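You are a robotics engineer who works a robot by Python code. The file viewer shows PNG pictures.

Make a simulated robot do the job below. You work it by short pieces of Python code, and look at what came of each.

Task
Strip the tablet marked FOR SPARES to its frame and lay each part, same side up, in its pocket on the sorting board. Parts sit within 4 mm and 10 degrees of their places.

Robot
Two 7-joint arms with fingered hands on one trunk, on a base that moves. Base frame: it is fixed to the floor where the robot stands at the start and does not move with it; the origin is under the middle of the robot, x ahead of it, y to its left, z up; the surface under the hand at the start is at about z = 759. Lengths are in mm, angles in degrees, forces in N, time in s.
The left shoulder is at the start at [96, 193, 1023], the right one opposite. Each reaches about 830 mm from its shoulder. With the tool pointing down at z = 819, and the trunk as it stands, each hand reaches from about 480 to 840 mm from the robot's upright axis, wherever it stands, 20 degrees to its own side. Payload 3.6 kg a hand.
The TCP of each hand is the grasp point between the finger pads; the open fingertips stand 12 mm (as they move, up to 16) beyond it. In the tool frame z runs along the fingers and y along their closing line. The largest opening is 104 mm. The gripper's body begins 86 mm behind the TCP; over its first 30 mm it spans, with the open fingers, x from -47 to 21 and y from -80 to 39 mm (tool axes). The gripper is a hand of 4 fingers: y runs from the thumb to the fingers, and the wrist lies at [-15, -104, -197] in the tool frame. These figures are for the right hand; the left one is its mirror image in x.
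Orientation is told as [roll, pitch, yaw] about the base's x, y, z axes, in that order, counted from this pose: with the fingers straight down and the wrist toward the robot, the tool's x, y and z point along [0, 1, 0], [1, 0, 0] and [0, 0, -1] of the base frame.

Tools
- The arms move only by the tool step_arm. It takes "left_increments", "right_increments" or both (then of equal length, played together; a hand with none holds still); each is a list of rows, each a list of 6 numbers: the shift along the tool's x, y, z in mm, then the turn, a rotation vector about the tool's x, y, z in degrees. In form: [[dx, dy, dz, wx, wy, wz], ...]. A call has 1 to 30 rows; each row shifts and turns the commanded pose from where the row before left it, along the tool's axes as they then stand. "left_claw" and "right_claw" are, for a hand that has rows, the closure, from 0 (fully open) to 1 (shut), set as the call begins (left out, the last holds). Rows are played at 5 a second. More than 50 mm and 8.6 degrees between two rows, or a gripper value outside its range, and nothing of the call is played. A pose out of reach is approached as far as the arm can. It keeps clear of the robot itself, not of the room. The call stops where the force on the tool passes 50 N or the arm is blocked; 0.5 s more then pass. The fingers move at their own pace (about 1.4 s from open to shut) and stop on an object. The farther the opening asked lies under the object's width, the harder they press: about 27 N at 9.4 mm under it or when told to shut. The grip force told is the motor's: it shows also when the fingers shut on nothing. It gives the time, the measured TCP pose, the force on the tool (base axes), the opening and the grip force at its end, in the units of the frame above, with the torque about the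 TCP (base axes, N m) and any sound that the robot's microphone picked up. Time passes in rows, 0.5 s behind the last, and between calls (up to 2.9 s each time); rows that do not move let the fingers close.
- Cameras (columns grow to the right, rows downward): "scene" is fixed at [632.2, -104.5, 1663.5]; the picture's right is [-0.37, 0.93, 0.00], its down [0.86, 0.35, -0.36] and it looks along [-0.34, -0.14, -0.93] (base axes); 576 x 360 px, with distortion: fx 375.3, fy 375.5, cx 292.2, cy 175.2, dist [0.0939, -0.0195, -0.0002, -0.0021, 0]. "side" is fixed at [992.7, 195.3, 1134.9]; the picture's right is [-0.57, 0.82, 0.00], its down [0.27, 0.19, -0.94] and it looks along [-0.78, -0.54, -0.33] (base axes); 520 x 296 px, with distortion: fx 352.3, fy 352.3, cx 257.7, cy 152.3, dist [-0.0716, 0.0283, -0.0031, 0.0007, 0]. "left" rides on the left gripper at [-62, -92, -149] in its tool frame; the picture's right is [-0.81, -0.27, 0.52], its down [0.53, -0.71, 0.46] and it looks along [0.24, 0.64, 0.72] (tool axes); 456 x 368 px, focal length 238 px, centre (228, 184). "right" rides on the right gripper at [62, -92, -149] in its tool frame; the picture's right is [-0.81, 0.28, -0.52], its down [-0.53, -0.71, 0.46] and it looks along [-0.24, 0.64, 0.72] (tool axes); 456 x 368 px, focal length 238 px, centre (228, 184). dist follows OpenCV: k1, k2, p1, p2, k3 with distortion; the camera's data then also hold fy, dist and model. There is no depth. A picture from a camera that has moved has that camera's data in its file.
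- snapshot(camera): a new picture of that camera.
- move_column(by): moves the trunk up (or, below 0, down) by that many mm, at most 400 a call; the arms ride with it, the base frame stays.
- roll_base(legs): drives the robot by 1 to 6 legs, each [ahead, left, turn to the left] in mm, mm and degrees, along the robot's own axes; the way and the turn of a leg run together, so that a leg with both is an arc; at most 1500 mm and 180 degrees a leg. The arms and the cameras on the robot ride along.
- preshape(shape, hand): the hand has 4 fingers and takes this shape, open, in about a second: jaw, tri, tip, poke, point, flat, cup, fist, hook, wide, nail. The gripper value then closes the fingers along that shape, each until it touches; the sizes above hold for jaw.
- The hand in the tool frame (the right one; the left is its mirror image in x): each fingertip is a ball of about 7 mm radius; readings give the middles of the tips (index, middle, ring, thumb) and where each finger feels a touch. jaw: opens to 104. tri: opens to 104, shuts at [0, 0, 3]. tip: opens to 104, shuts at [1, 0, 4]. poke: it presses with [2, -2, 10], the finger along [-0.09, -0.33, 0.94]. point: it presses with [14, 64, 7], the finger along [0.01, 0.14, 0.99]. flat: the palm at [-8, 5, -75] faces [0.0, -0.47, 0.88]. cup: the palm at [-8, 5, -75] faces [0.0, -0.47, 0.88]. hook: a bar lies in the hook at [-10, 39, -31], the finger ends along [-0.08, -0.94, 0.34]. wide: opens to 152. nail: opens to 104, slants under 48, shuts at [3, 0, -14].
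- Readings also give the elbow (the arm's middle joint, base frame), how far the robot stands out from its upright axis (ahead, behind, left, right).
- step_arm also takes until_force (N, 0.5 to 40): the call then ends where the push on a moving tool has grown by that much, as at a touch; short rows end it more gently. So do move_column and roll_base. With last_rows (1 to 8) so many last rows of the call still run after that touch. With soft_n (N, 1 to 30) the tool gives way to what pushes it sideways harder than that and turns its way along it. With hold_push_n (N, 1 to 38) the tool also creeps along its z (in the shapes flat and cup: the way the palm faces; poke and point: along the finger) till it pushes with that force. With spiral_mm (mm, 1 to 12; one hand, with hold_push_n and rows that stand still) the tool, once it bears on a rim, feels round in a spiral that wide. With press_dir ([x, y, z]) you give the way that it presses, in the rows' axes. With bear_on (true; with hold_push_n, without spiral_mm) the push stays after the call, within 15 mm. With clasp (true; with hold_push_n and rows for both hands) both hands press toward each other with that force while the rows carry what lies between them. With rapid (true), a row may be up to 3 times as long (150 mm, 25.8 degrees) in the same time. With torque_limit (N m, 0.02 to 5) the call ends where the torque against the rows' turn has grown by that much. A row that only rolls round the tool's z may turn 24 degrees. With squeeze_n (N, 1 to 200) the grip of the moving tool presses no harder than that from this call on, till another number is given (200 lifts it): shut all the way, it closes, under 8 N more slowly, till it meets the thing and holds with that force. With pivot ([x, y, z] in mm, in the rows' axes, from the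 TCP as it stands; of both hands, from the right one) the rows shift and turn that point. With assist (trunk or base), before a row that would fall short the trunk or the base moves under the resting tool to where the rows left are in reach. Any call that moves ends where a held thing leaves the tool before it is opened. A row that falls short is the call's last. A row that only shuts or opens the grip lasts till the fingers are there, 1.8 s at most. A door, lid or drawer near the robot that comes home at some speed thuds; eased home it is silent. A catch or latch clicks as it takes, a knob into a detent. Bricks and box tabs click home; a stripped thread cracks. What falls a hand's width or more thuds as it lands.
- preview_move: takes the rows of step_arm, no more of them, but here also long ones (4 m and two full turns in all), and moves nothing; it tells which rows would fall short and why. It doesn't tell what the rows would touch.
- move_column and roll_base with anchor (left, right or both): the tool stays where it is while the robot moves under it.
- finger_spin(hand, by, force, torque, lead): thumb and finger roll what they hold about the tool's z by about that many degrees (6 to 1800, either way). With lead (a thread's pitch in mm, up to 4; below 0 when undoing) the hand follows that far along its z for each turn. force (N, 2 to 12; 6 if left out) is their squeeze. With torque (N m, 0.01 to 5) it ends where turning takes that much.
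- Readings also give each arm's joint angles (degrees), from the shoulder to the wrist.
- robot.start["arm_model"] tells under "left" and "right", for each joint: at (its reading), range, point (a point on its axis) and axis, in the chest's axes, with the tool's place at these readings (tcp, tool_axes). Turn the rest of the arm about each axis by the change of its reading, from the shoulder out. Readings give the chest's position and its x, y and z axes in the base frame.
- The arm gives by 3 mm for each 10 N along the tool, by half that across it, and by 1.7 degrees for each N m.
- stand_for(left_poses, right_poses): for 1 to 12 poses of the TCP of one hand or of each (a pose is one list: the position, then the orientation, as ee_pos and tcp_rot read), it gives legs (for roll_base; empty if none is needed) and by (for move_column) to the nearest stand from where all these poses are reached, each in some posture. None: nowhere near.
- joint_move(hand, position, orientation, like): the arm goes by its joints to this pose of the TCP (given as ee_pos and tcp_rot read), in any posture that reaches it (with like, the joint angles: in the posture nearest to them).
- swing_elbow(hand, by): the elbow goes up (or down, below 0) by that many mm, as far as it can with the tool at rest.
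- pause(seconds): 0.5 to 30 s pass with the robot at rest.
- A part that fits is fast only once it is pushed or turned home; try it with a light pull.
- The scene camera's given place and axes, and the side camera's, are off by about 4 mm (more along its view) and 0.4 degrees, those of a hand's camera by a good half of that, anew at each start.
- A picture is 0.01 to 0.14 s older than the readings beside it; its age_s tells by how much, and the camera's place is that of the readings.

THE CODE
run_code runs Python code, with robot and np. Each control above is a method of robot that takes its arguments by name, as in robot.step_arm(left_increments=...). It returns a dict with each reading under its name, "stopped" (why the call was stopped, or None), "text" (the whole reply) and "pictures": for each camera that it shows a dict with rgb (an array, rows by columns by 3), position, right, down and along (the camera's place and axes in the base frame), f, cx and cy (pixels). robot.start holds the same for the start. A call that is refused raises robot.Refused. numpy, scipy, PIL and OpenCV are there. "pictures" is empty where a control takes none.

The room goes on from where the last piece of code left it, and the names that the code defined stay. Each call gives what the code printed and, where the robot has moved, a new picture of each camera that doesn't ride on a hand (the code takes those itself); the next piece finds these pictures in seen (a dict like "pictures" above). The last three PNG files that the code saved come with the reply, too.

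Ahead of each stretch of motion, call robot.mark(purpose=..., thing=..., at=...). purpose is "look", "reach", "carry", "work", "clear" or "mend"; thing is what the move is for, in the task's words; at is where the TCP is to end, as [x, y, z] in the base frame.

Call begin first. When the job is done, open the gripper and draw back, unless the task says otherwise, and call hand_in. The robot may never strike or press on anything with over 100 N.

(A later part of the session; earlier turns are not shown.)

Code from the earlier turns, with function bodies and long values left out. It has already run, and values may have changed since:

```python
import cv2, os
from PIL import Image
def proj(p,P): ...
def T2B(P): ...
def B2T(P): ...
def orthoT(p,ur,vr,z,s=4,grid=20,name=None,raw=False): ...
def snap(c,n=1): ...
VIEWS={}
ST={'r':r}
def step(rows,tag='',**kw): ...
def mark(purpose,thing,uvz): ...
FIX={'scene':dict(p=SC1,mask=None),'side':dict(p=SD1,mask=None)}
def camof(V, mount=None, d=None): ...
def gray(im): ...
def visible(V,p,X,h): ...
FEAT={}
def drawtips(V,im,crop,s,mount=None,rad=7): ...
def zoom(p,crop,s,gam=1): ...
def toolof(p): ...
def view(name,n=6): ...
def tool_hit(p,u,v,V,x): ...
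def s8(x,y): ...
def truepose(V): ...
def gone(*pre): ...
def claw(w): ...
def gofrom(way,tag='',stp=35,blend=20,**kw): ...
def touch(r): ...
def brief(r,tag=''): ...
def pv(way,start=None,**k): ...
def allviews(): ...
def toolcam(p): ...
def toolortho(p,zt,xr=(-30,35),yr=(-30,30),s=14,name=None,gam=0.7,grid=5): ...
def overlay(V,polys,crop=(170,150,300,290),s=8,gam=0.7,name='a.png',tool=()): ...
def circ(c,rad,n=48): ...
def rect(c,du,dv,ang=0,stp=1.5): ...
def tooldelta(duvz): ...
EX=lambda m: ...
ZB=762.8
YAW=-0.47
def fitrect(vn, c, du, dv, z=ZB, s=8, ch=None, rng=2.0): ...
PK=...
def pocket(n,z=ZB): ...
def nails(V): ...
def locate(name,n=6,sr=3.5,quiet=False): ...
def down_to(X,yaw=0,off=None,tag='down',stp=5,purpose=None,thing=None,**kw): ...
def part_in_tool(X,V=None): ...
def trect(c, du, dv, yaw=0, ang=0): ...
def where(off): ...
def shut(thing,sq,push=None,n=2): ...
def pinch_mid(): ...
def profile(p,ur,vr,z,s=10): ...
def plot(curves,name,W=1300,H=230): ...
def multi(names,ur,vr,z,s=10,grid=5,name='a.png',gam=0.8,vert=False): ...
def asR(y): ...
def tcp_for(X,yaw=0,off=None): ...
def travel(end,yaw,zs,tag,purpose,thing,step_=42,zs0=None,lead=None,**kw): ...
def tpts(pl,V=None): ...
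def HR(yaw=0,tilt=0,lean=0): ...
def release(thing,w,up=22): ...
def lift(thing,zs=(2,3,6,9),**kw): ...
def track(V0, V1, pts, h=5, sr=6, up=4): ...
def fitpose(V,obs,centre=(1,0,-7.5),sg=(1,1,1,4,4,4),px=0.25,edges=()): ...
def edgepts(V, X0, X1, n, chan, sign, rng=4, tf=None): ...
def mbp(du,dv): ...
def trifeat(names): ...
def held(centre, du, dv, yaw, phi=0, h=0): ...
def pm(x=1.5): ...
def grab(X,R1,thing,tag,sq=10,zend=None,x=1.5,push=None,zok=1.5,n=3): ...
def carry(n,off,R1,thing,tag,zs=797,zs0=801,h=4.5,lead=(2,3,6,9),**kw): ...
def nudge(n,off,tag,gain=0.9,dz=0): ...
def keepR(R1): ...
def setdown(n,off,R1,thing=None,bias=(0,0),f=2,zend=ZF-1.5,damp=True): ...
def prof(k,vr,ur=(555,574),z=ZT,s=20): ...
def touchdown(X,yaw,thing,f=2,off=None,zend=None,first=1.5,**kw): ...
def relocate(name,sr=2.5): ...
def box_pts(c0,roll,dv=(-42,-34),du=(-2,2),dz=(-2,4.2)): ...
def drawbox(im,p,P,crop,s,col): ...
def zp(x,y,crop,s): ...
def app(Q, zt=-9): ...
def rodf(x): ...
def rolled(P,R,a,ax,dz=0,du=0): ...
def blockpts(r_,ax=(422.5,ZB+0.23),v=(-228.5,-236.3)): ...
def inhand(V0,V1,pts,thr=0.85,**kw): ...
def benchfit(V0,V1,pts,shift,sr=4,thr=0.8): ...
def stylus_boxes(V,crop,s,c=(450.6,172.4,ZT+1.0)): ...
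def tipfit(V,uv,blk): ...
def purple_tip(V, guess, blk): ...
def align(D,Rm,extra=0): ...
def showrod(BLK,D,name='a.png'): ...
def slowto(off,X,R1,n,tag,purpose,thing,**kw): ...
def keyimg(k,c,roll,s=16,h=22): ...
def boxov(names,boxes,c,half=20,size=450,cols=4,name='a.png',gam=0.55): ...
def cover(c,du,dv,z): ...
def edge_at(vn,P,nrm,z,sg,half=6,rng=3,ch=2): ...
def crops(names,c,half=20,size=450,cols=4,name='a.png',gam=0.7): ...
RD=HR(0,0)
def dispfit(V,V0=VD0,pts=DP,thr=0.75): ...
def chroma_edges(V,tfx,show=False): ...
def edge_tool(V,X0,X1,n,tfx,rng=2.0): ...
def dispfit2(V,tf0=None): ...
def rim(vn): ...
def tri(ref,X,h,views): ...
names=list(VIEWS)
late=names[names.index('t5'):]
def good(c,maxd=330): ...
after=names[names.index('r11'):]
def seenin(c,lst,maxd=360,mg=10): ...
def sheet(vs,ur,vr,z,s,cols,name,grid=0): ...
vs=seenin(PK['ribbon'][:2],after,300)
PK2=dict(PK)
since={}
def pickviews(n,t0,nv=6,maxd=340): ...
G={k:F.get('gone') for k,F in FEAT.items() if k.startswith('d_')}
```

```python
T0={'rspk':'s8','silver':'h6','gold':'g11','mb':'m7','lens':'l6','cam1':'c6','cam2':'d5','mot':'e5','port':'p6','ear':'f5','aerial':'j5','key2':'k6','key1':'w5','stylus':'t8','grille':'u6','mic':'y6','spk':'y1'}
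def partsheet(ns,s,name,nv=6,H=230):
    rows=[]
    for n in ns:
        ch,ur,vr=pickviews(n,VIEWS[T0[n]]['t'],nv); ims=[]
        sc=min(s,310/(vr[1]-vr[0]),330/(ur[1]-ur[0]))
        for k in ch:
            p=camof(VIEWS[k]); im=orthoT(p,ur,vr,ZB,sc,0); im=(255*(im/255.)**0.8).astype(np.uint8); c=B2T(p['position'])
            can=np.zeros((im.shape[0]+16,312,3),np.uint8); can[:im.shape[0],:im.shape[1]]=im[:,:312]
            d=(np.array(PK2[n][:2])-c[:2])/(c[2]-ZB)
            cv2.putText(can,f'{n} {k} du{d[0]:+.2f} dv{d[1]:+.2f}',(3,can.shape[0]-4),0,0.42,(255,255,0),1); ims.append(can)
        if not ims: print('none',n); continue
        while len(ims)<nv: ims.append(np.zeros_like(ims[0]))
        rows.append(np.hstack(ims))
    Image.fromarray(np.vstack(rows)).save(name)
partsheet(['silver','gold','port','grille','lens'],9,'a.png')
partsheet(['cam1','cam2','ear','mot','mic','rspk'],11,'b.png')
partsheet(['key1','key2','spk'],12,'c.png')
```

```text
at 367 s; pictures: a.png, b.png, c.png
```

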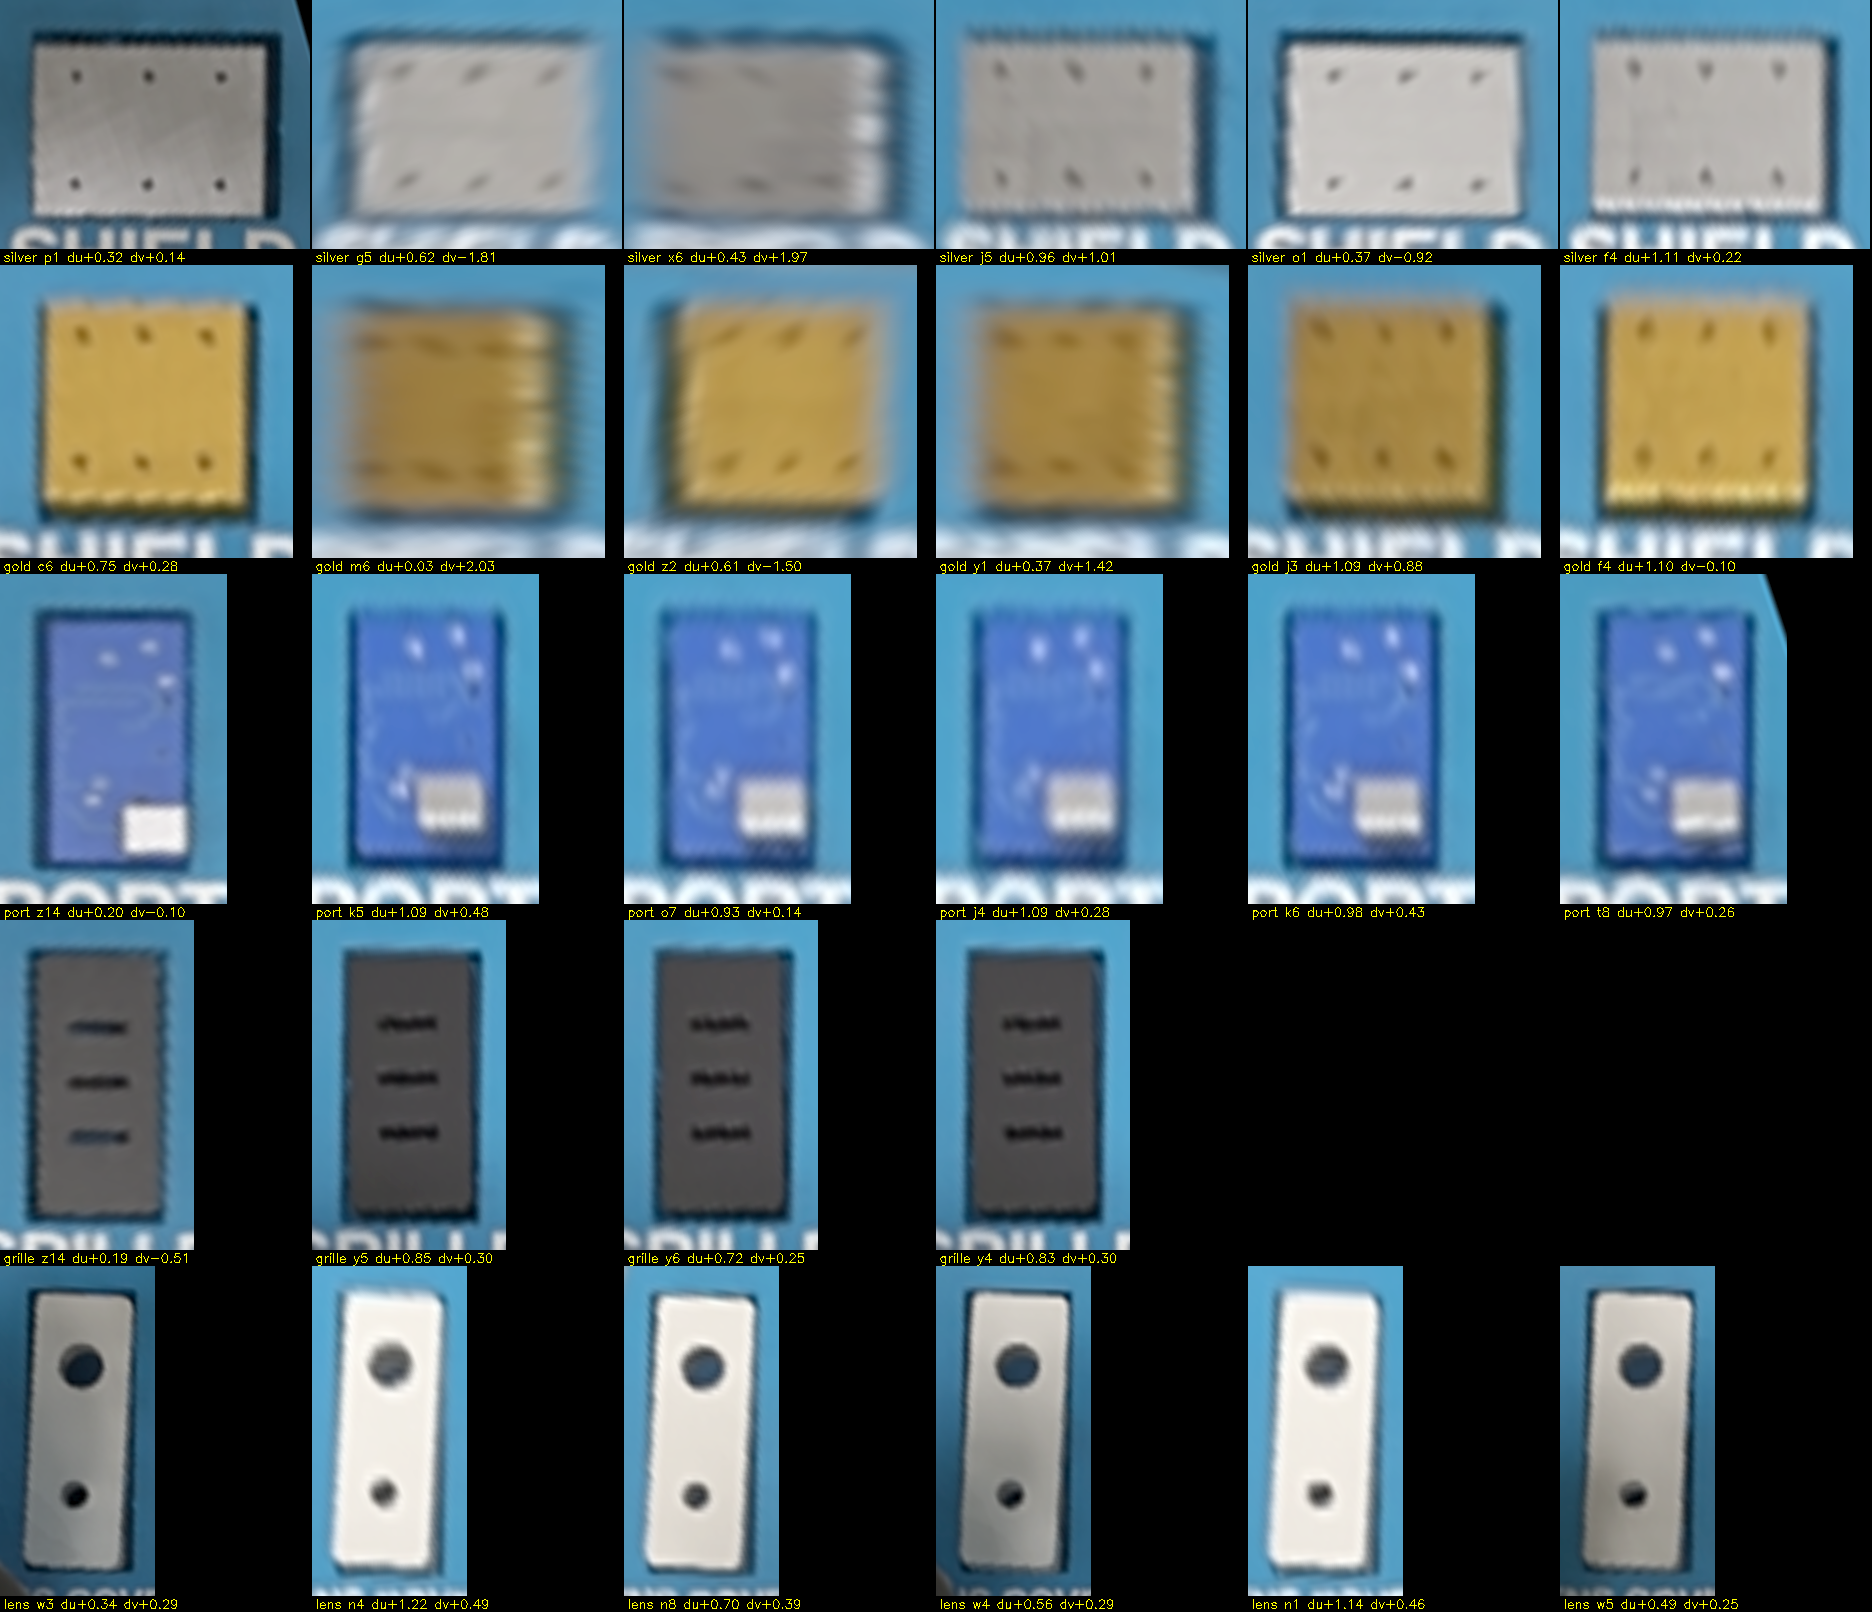

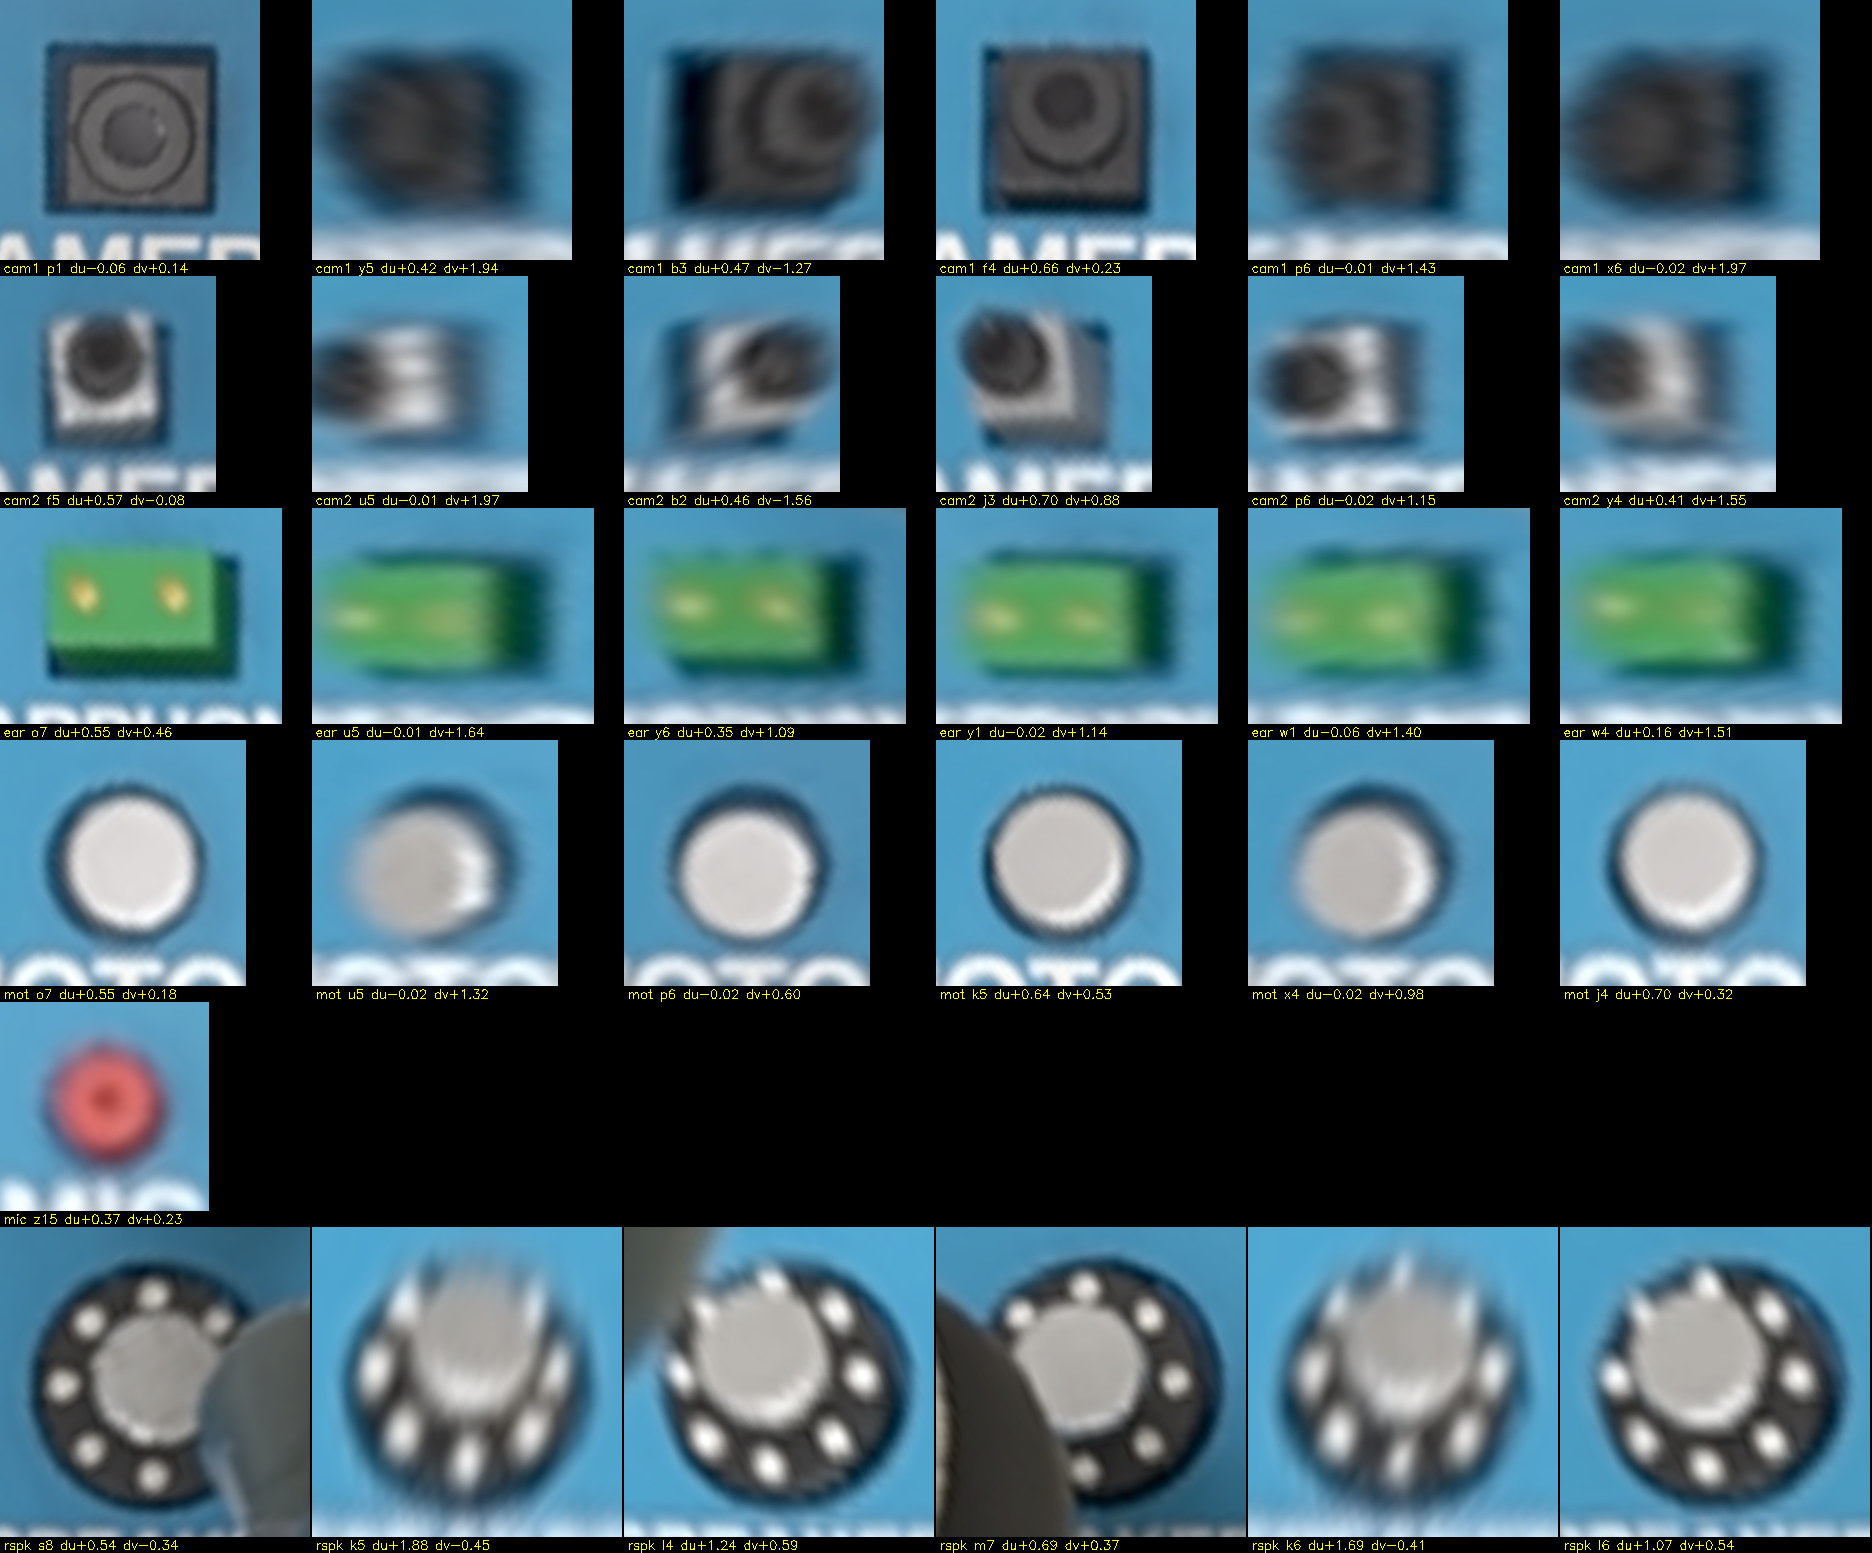

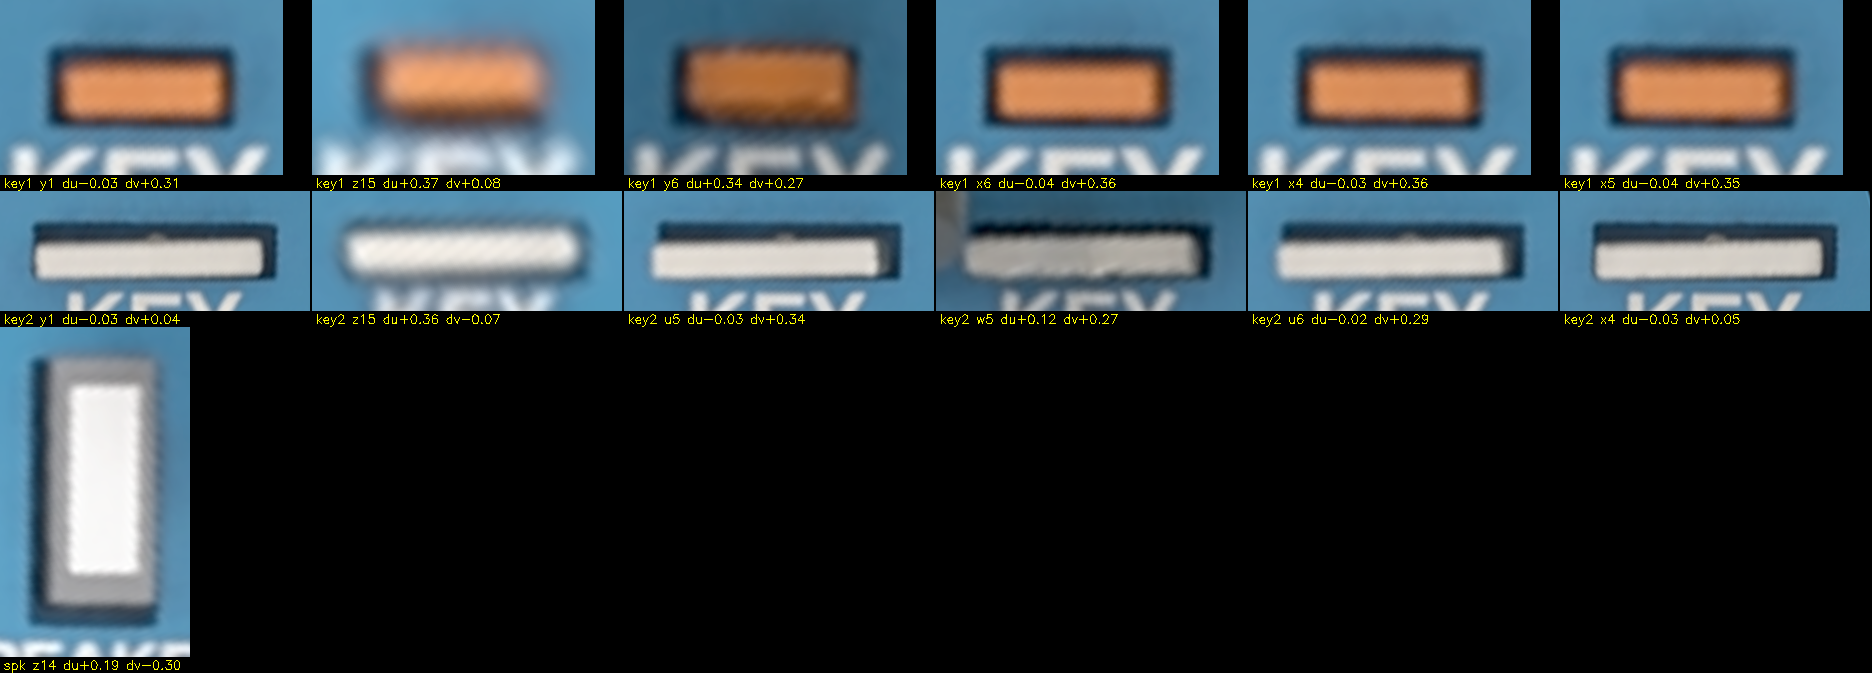

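```python
def longsheet(n,s,name,nv=5):
    ch,ur,vr=pickviews(n,VIEWS[T0[n]]['t'],nv); ims=[]
    for k in ch:
        p=camof(VIEWS[k]); im=orthoT(p,ur,vr,ZB,s,0); im=(255*(im/255.)**0.8).astype(np.uint8).copy(); c=B2T(p['position']); d=(np.array(PK2[n][:2])-c[:2])/(c[2]-ZB)
        cv2.putText(im,f'{n} {k} du{d[0]:+.2f} dv{d[1]:+.2f}',(3,12),0,0.42,(255,0,0),1); ims.append(im)
    return np.vstack(ims)
A=[longsheet('stylus',8,''),longsheet('aerial',9,'')]
h=max(a.shape[0] for a in A); Image.fromarray(np.hstack([np.pad(a,((0,h-a.shape[0]),(0,4),(0,0))) for a in A])).save('a.png')
vs=seenin(PK['mb'][:2],names[names.index('m7'):],330)
for X,h in [((588,-136,765.5),7),((588,-160,763),6),((587,-200,763),6),((587,-225,765),9),((587,-244,764),7),((587,-262,763),5)]:
    for ref in ('z14','y6','l6','z15'):
        p=camof(VIEWS[ref]); uv=proj(p,T2B(X))
        if ref=='z15': print(X,end=' '); tri(ref,X,h,vs)
# ribbon: steps and ends
rv=['z14','d3','d4','d5','k4','k5','k6','o4','o5','o6','o7','j4','t8','h4']
for X in [(533.3,-62.4,765),(532.8,-79.8,764)]: tri('k5',np.array(X),6.5,rv)
boxov(['z14','d4','k5','o6'],[((527.3,539.3,-62.6,-53.9,763,765.6),(0,255,255)),((526.7,538.7,-89.0,-80,760.5,763.6),(0,255,255))],np.array([533.7,-72,763]),half=26,name='b.png',gam=0.8)
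```

```text
(588, -136, 765.5) [ 585.62 -135.92  765.31] sd z 0.13 ['z15', 'm7', 'j2', 'j3', 'j4', 'j5', 'k4', 'k5', 'k6', 'o4', 'o5', 'o6', 'o7', 'b6', 'b7', 'y6']
(588, -160, 763) [ 589.4  -159.64  761.4 ] sd z 0.52 ['z15', 'j2', 'j4', 'k4', 'o5']
(587, -200, 763) [ 585.87 -199.31  763.48] sd z 0.77 ['z15', 'k4', 'k5', 'o4', 'o7']
(587, -225, 765) [ 587.75 -225.72  764.68] sd z 0.31 ['z15', 'j3', 'j4', 'k4', 'k5', 'k6', 'b6', 'b7', 'w5', 'x4', 'x5', 'x6', 'y1']
(587, -244, 764) [ 588.9  -244.13  762.07] sd z 0.2 ['z15', 'k4', 'k5', 'k6', 'n1', 'n2', 'n3', 'n4']
(587, -262, 763) code223:17: RuntimeWarning: invalid value encountered in sqrt
  print(np.round(s.x,2),'sd z',round(float(np.sqrt(np.linalg.inv(s.jac.T@s.jac)[2,2])),2),[o[2] for o in ob])
[ 587. -262.  763.] sd z nan ['z15']
[532.53 -63.11 765.67] sd z 0.12 ['k5', 'd3', 'd4', 'd5', 'k4', 'k6', 'o4', 'o5', 'o6', 'o7', 'j4', 't8', 'h4']
[532.33 -80.29 764.42] sd z 0.11 ['k5', 'd3', 'd4', 'd5', 'k4', 'k6', 'o4', 'o5', 'o6', 'o7', 'j4', 't8', 'h4']
at 367 s; pictures: a.png, b.png
```

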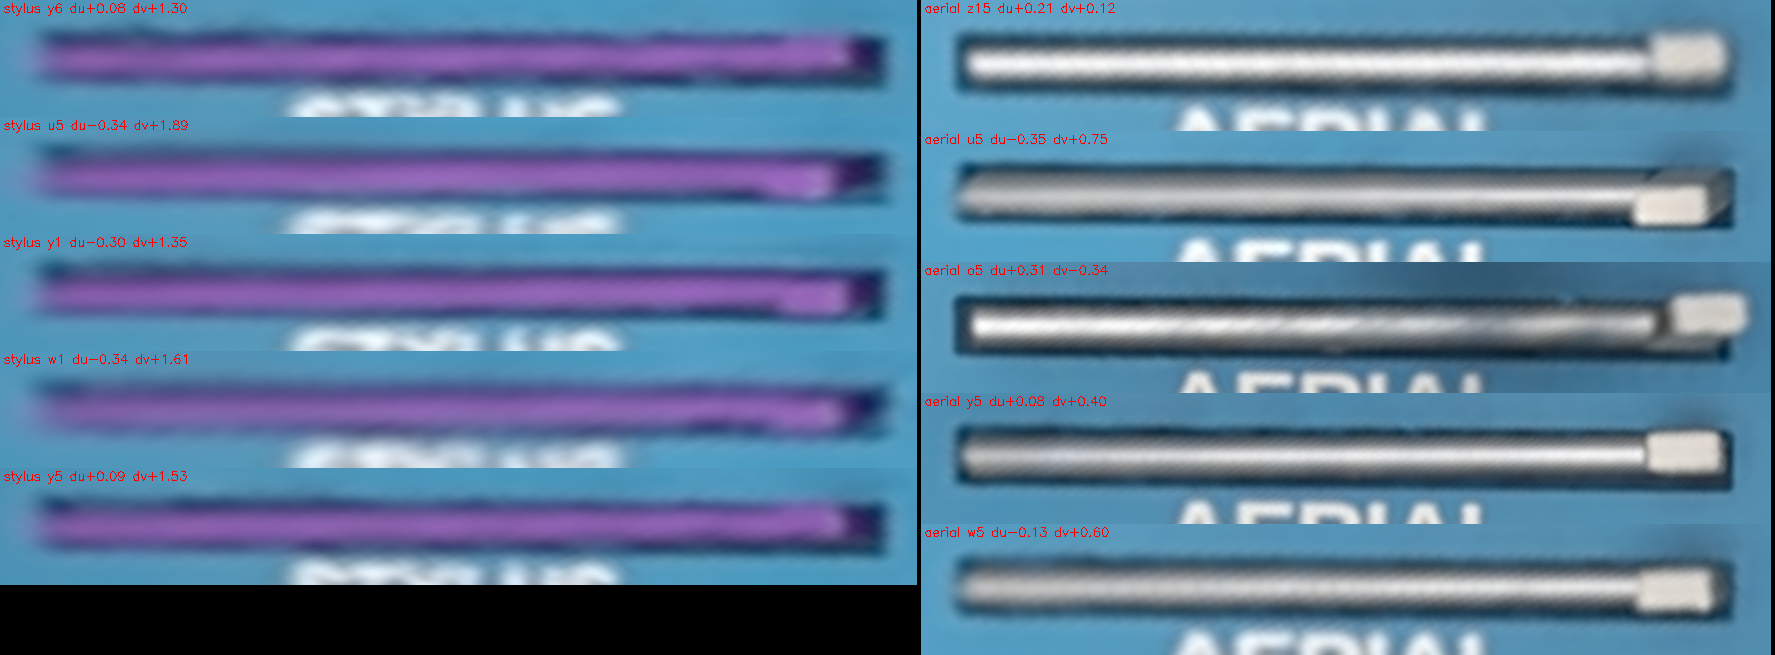

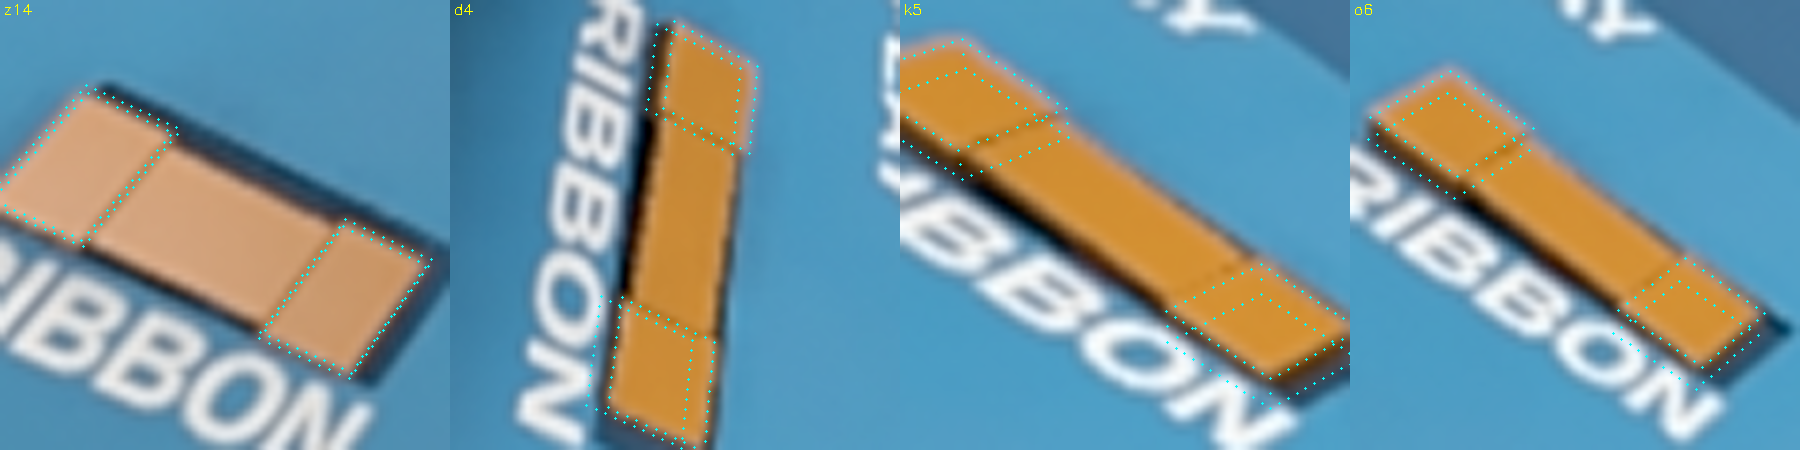

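```python
mark('mend','ribbon',(533,-45,775))
r=robot.preshape(shape='poke',hand='right'); ST['r']=r; print(r['right_fingertips'])
BALL=np.array([2.6,0.3,3.4])
r=travel(tcp_for((533.2,-44.8,778),RD,BALL),RD,810,'mend','mend','ribbon',zs0=900)
V=locate('z16'); print(r['right_fingertips'],where(BALL),[where(t) for t in r['right_fingertips']])
sph=np.concatenate([circ(BALL,7),circ(BALL+[0,0,4.95],4.95,30),circ(BALL+[0,0,7],0.3,4)])
overlay(V,[rect((533.7,-73,ZB),14.6,37.6,YAW)],tool=[sph],crop=(140,130,320,300),s=7,name='a.png',gam=0.8)
```

```text
[[2.3, 4.8, 5.3], [-9.5, -3.0, -44.8], [-25.0, -6.2, -52.2], [11.1, 0.0, -39.0]]
mend t 370.7 uvz [533.4 -45.7 781.2] rpy [-0.1  0.1 -0.3] F [-0.1 -0.1  1. ] w 0.0 grip 0.1 tips [2.0, -0.4, 3.6] [6.4, -2.8, -40.8] touch None 
locate z16 n 14 med 0.11 true [532.59 -45.51 781.16] [-0.15  0.08 -0.48] cam-read [532.7 -47.7 781.6] read [533.4 -45.7 781.2]
[[2.0, -0.4, 3.6], [-8.9, -4.1, -47.2], [-25.2, -6.6, -55.7], [6.4, -2.8, -40.8]] [532.91 -42.92 777.76] [array([532.21, -43.52, 777.56]), array([528.48, -54.26, 828.39]), array([525.86, -70.51, 836.94]), array([529.9 , -38.98, 821.95])]
at 371 s; pictures: scene, side, a.png
```

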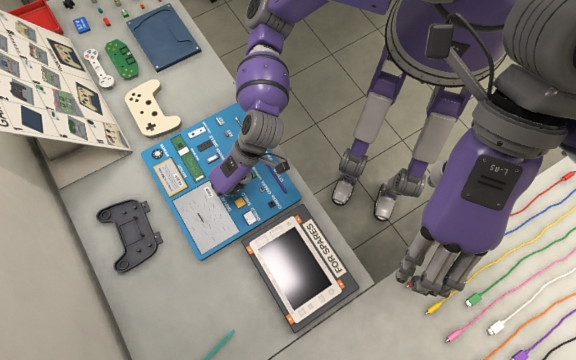

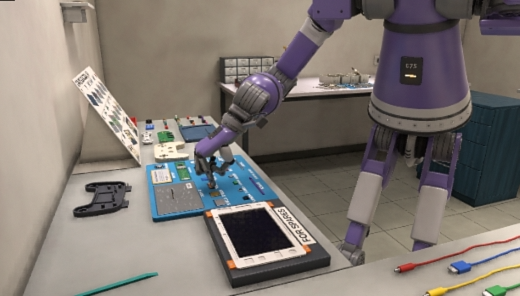

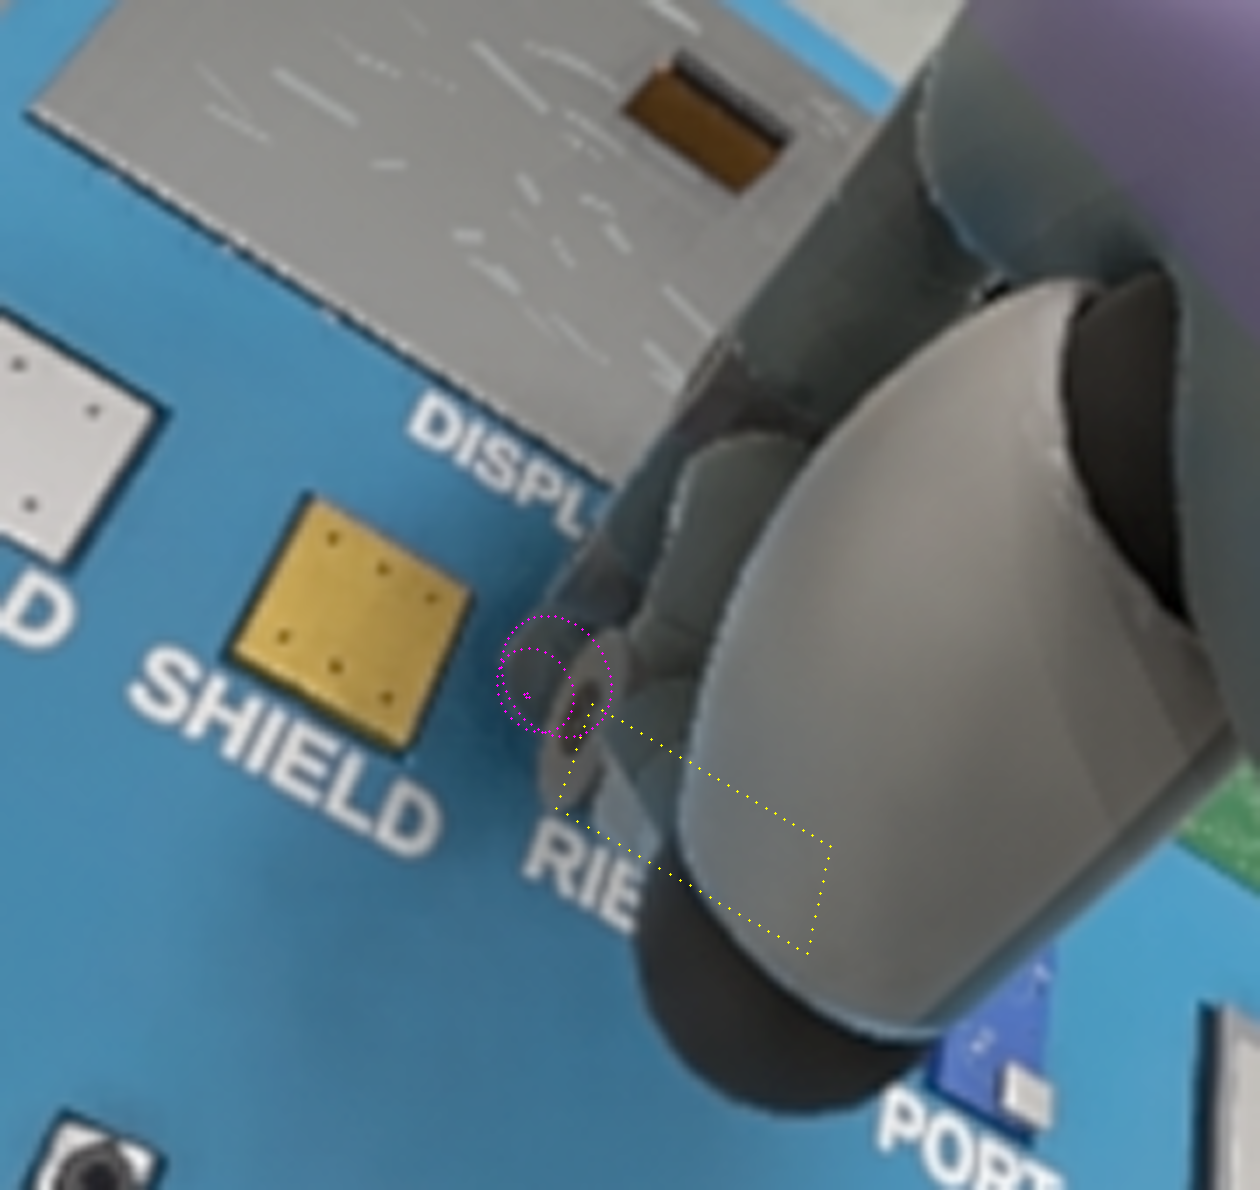

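```python
BALL=np.array([2.3,0.0,3.5])
c0=where(BALL); tgt=np.array([533.1,-45.2,770.3]); d=tgt-c0; print(d)
mark('mend','ribbon',B2T(ST['true'][0])+d)
r=step([tooldelta(d*f) for f in (0.2,0.3,0.25,0.15,0.1)],'down',until_force=1.5)
V=locate('z17'); V['skip']=True; print(where(BALL),touch(r))
```

```text
[ 0.49 -1.98 -7.36]
down t 371.9 uvz [533.3 -47.4 773.5] rpy [-0.1  0.  -0.3] F [-0.6 -0.  -0.4] w 0.0 grip 0.0 tips [2.0, -0.4, 3.6] [6.4, -2.8, -40.8] touch None 
locate z17 n 13 med 0.11 true [532.86 -48.19 774.55] [-0.07  0.05 -0.48] cam-read [532.6 -49.  774.6] read [533.3 -47.4 773.5]
[532.87 -45.89 771.04] None
at 372 s; pictures: scene, side
```

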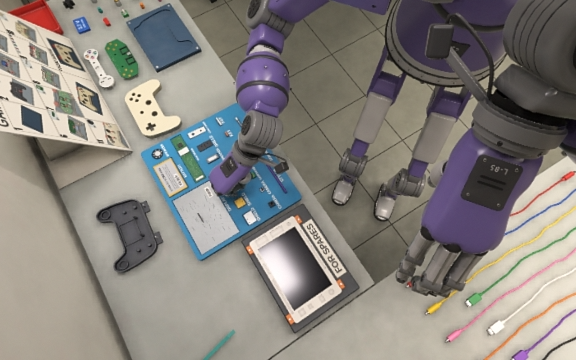

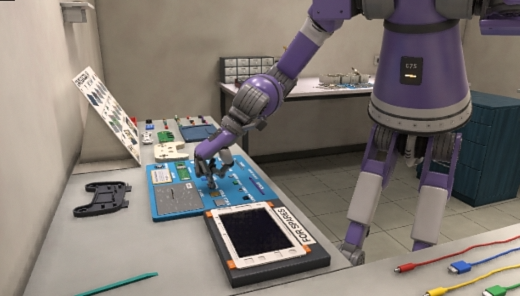

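```python
mark('mend','ribbon',B2T(ST['true'][0])+[0,-5.3,-0.7])
r=step([tooldelta(d) for d in [(0.1,-1.2,-0.5),(0.1,-1.3,-0.2),(0,-1.1,0),(0,-1.0,0),(0,-0.7,0)]],'push',until_force=3)
V=locate('z18'); V['skip']=True; print(where(BALL),touch(r))
s1=snap('side',8)
FIX['tmp']=dict(p=s1,d=FIX['side']['d']); multi(['tmp'],(505,560),(-135,-5),ZB,s=8,grid=10,name='a.png'); FIX.pop('tmp')
overlay(V,[rect((533.7,-73,ZB),14.6,37.6,YAW)],tool=[sph],crop=(170,170,290,290),s=8,name='b.png',gam=0.8)
```

```text
push t 373.3 uvz [531.7 -54.7 773. ] rpy [-0.1  0.  -0.3] F [-0.8  0.2 -0.6] w 0.0 grip 0.1 tips [2.0, -0.4, 3.6] [6.4, -2.8, -40.8] touch [[-0.5, 2.4, 11.5], None, None, None] 
locate z18 n 14 med 0.1 true [532.49 -54.22 772.89] [-0.06  0.04 -0.47] cam-read [532.9 -55.1 773.3] read [531.7 -54.7 773. ]
[532.5  -51.92 769.39] [[-0.5, 2.4, 11.5], None, None, None]
at 373 s; pictures: scene, side, a.png, b.png
```

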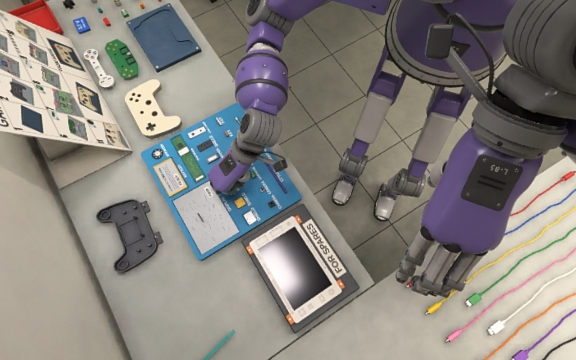

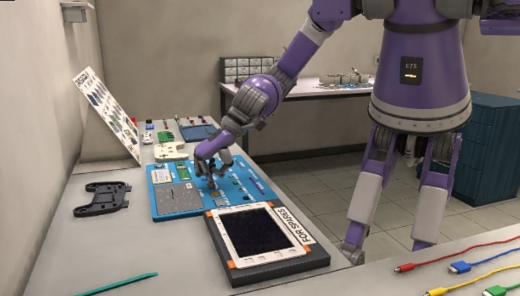

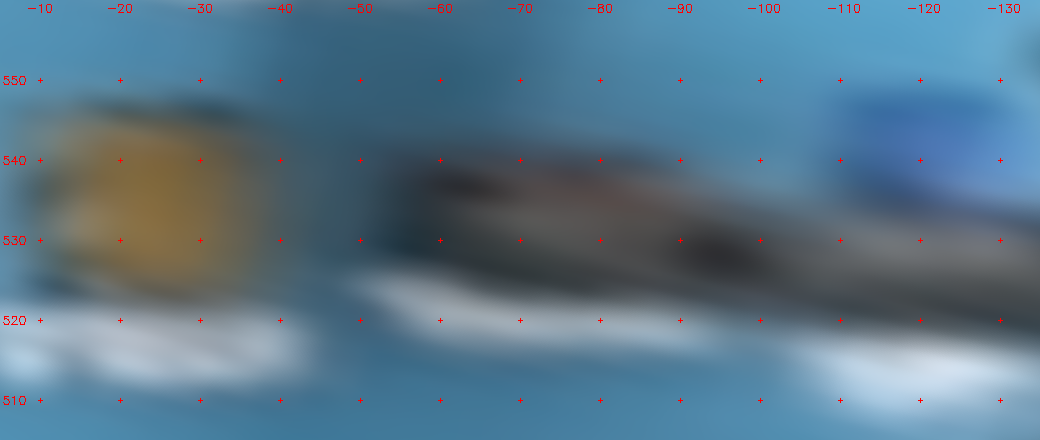

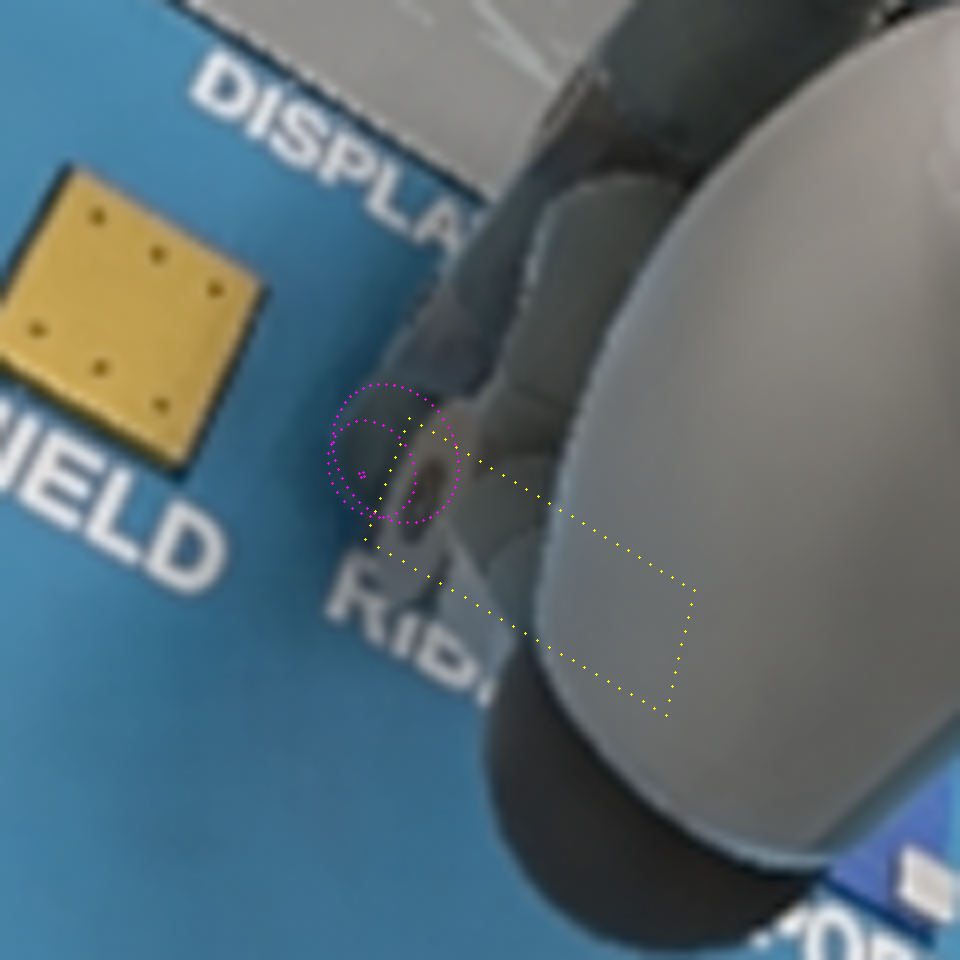

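```python
r=travel((465,-195,845),RD,830,'back','clear','ribbon',zs0=805,lead=[tooldelta((0,0.5,2.5)),tooldelta((0,0.5,6))])
V=locate('z19')
multi(['z19','o6','z15'],(520,548),(-98,-48),ZB,s=12,grid=5,name='a.png')
Image.fromarray(zoom(V['p'],(0,60,456,368),3,1)).save('b.png')
```

```text
back t 375.4 uvz [ 464.5 -196.1  846.5] rpy [ 0.   0.  -0.3] F [0.5 0.2 0.2] w 0.0 grip 0.1 tips [2.0, -0.4, 3.6] [6.4, -2.8, -40.8] touch None 
locate z19 n 27 med 0.08 true [ 464.08 -196.22  846.77] [ 0.04  0.1  -0.36] cam-read [ 463.6 -197.3  846.7] read [ 464.5 -196.1  846.5]
at 375 s; pictures: scene, side, a.png, b.png
```

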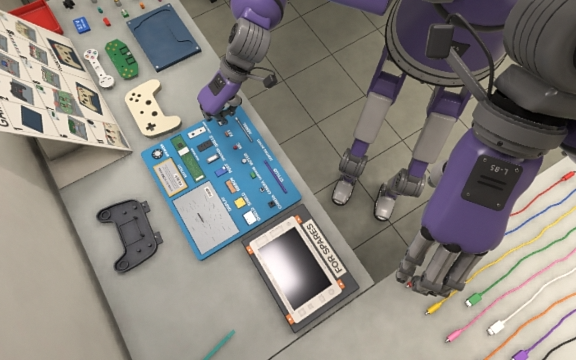

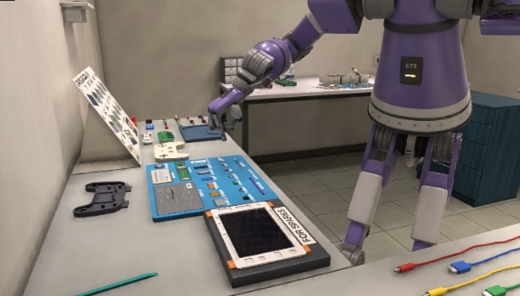

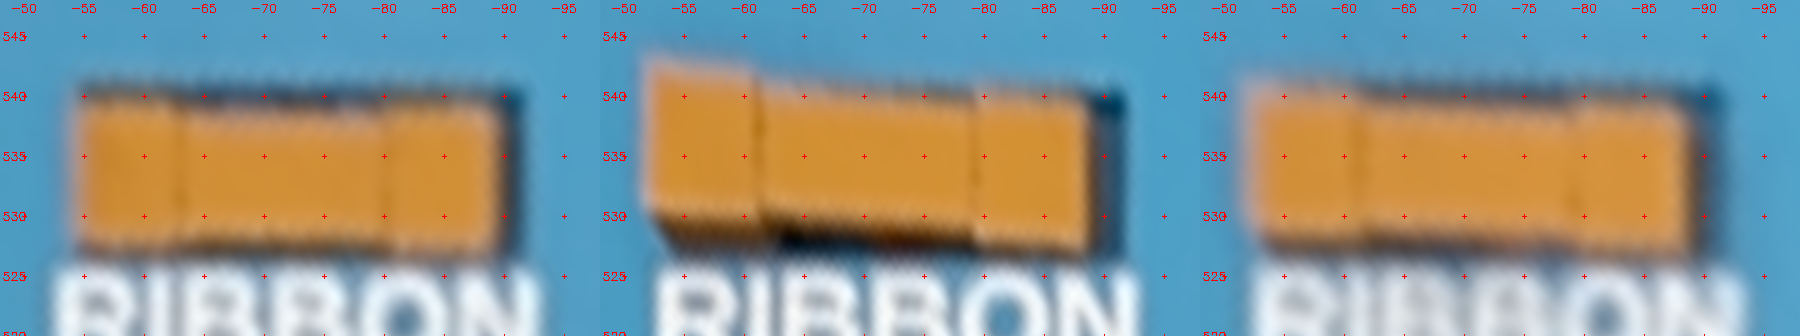

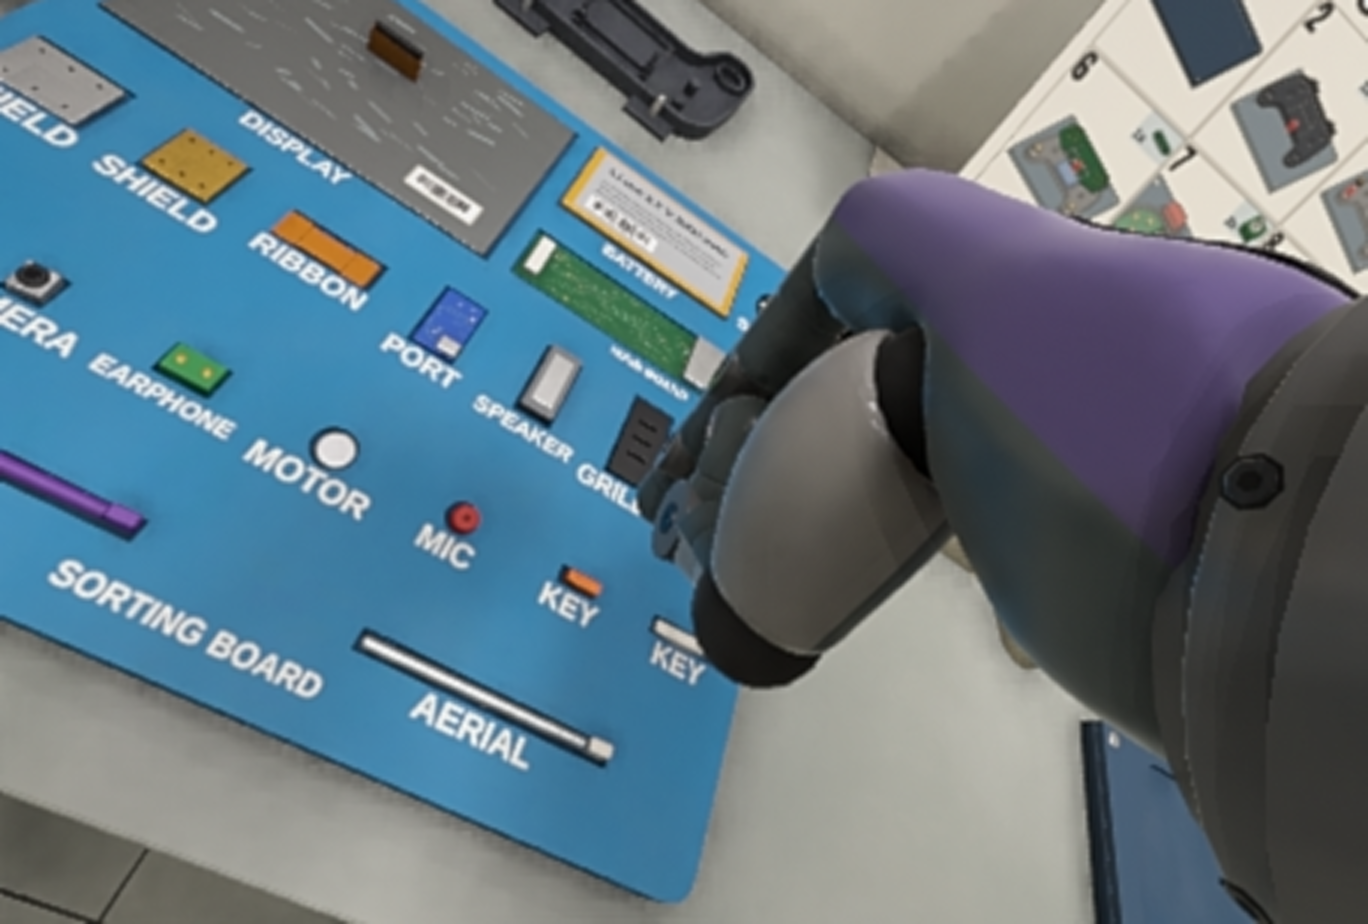

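```python
sheet(['z14','z15','k5','o6','n4','y1','b7','z19'],(566,608),(-280,-122),ZB,5.5,2,'a.png')
a=robot.start['pictures']['scene']['rgb']; b=snap('scene',4)['rgb']
Image.fromarray(cv2.resize(np.hstack([a,np.clip(b,0,255).astype(np.uint8)]),None,fx=1.65,fy=1.65,interpolation=cv2.INTER_CUBIC)).save('b.png')
```

```text
at 375 s; pictures: a.png, b.png
```

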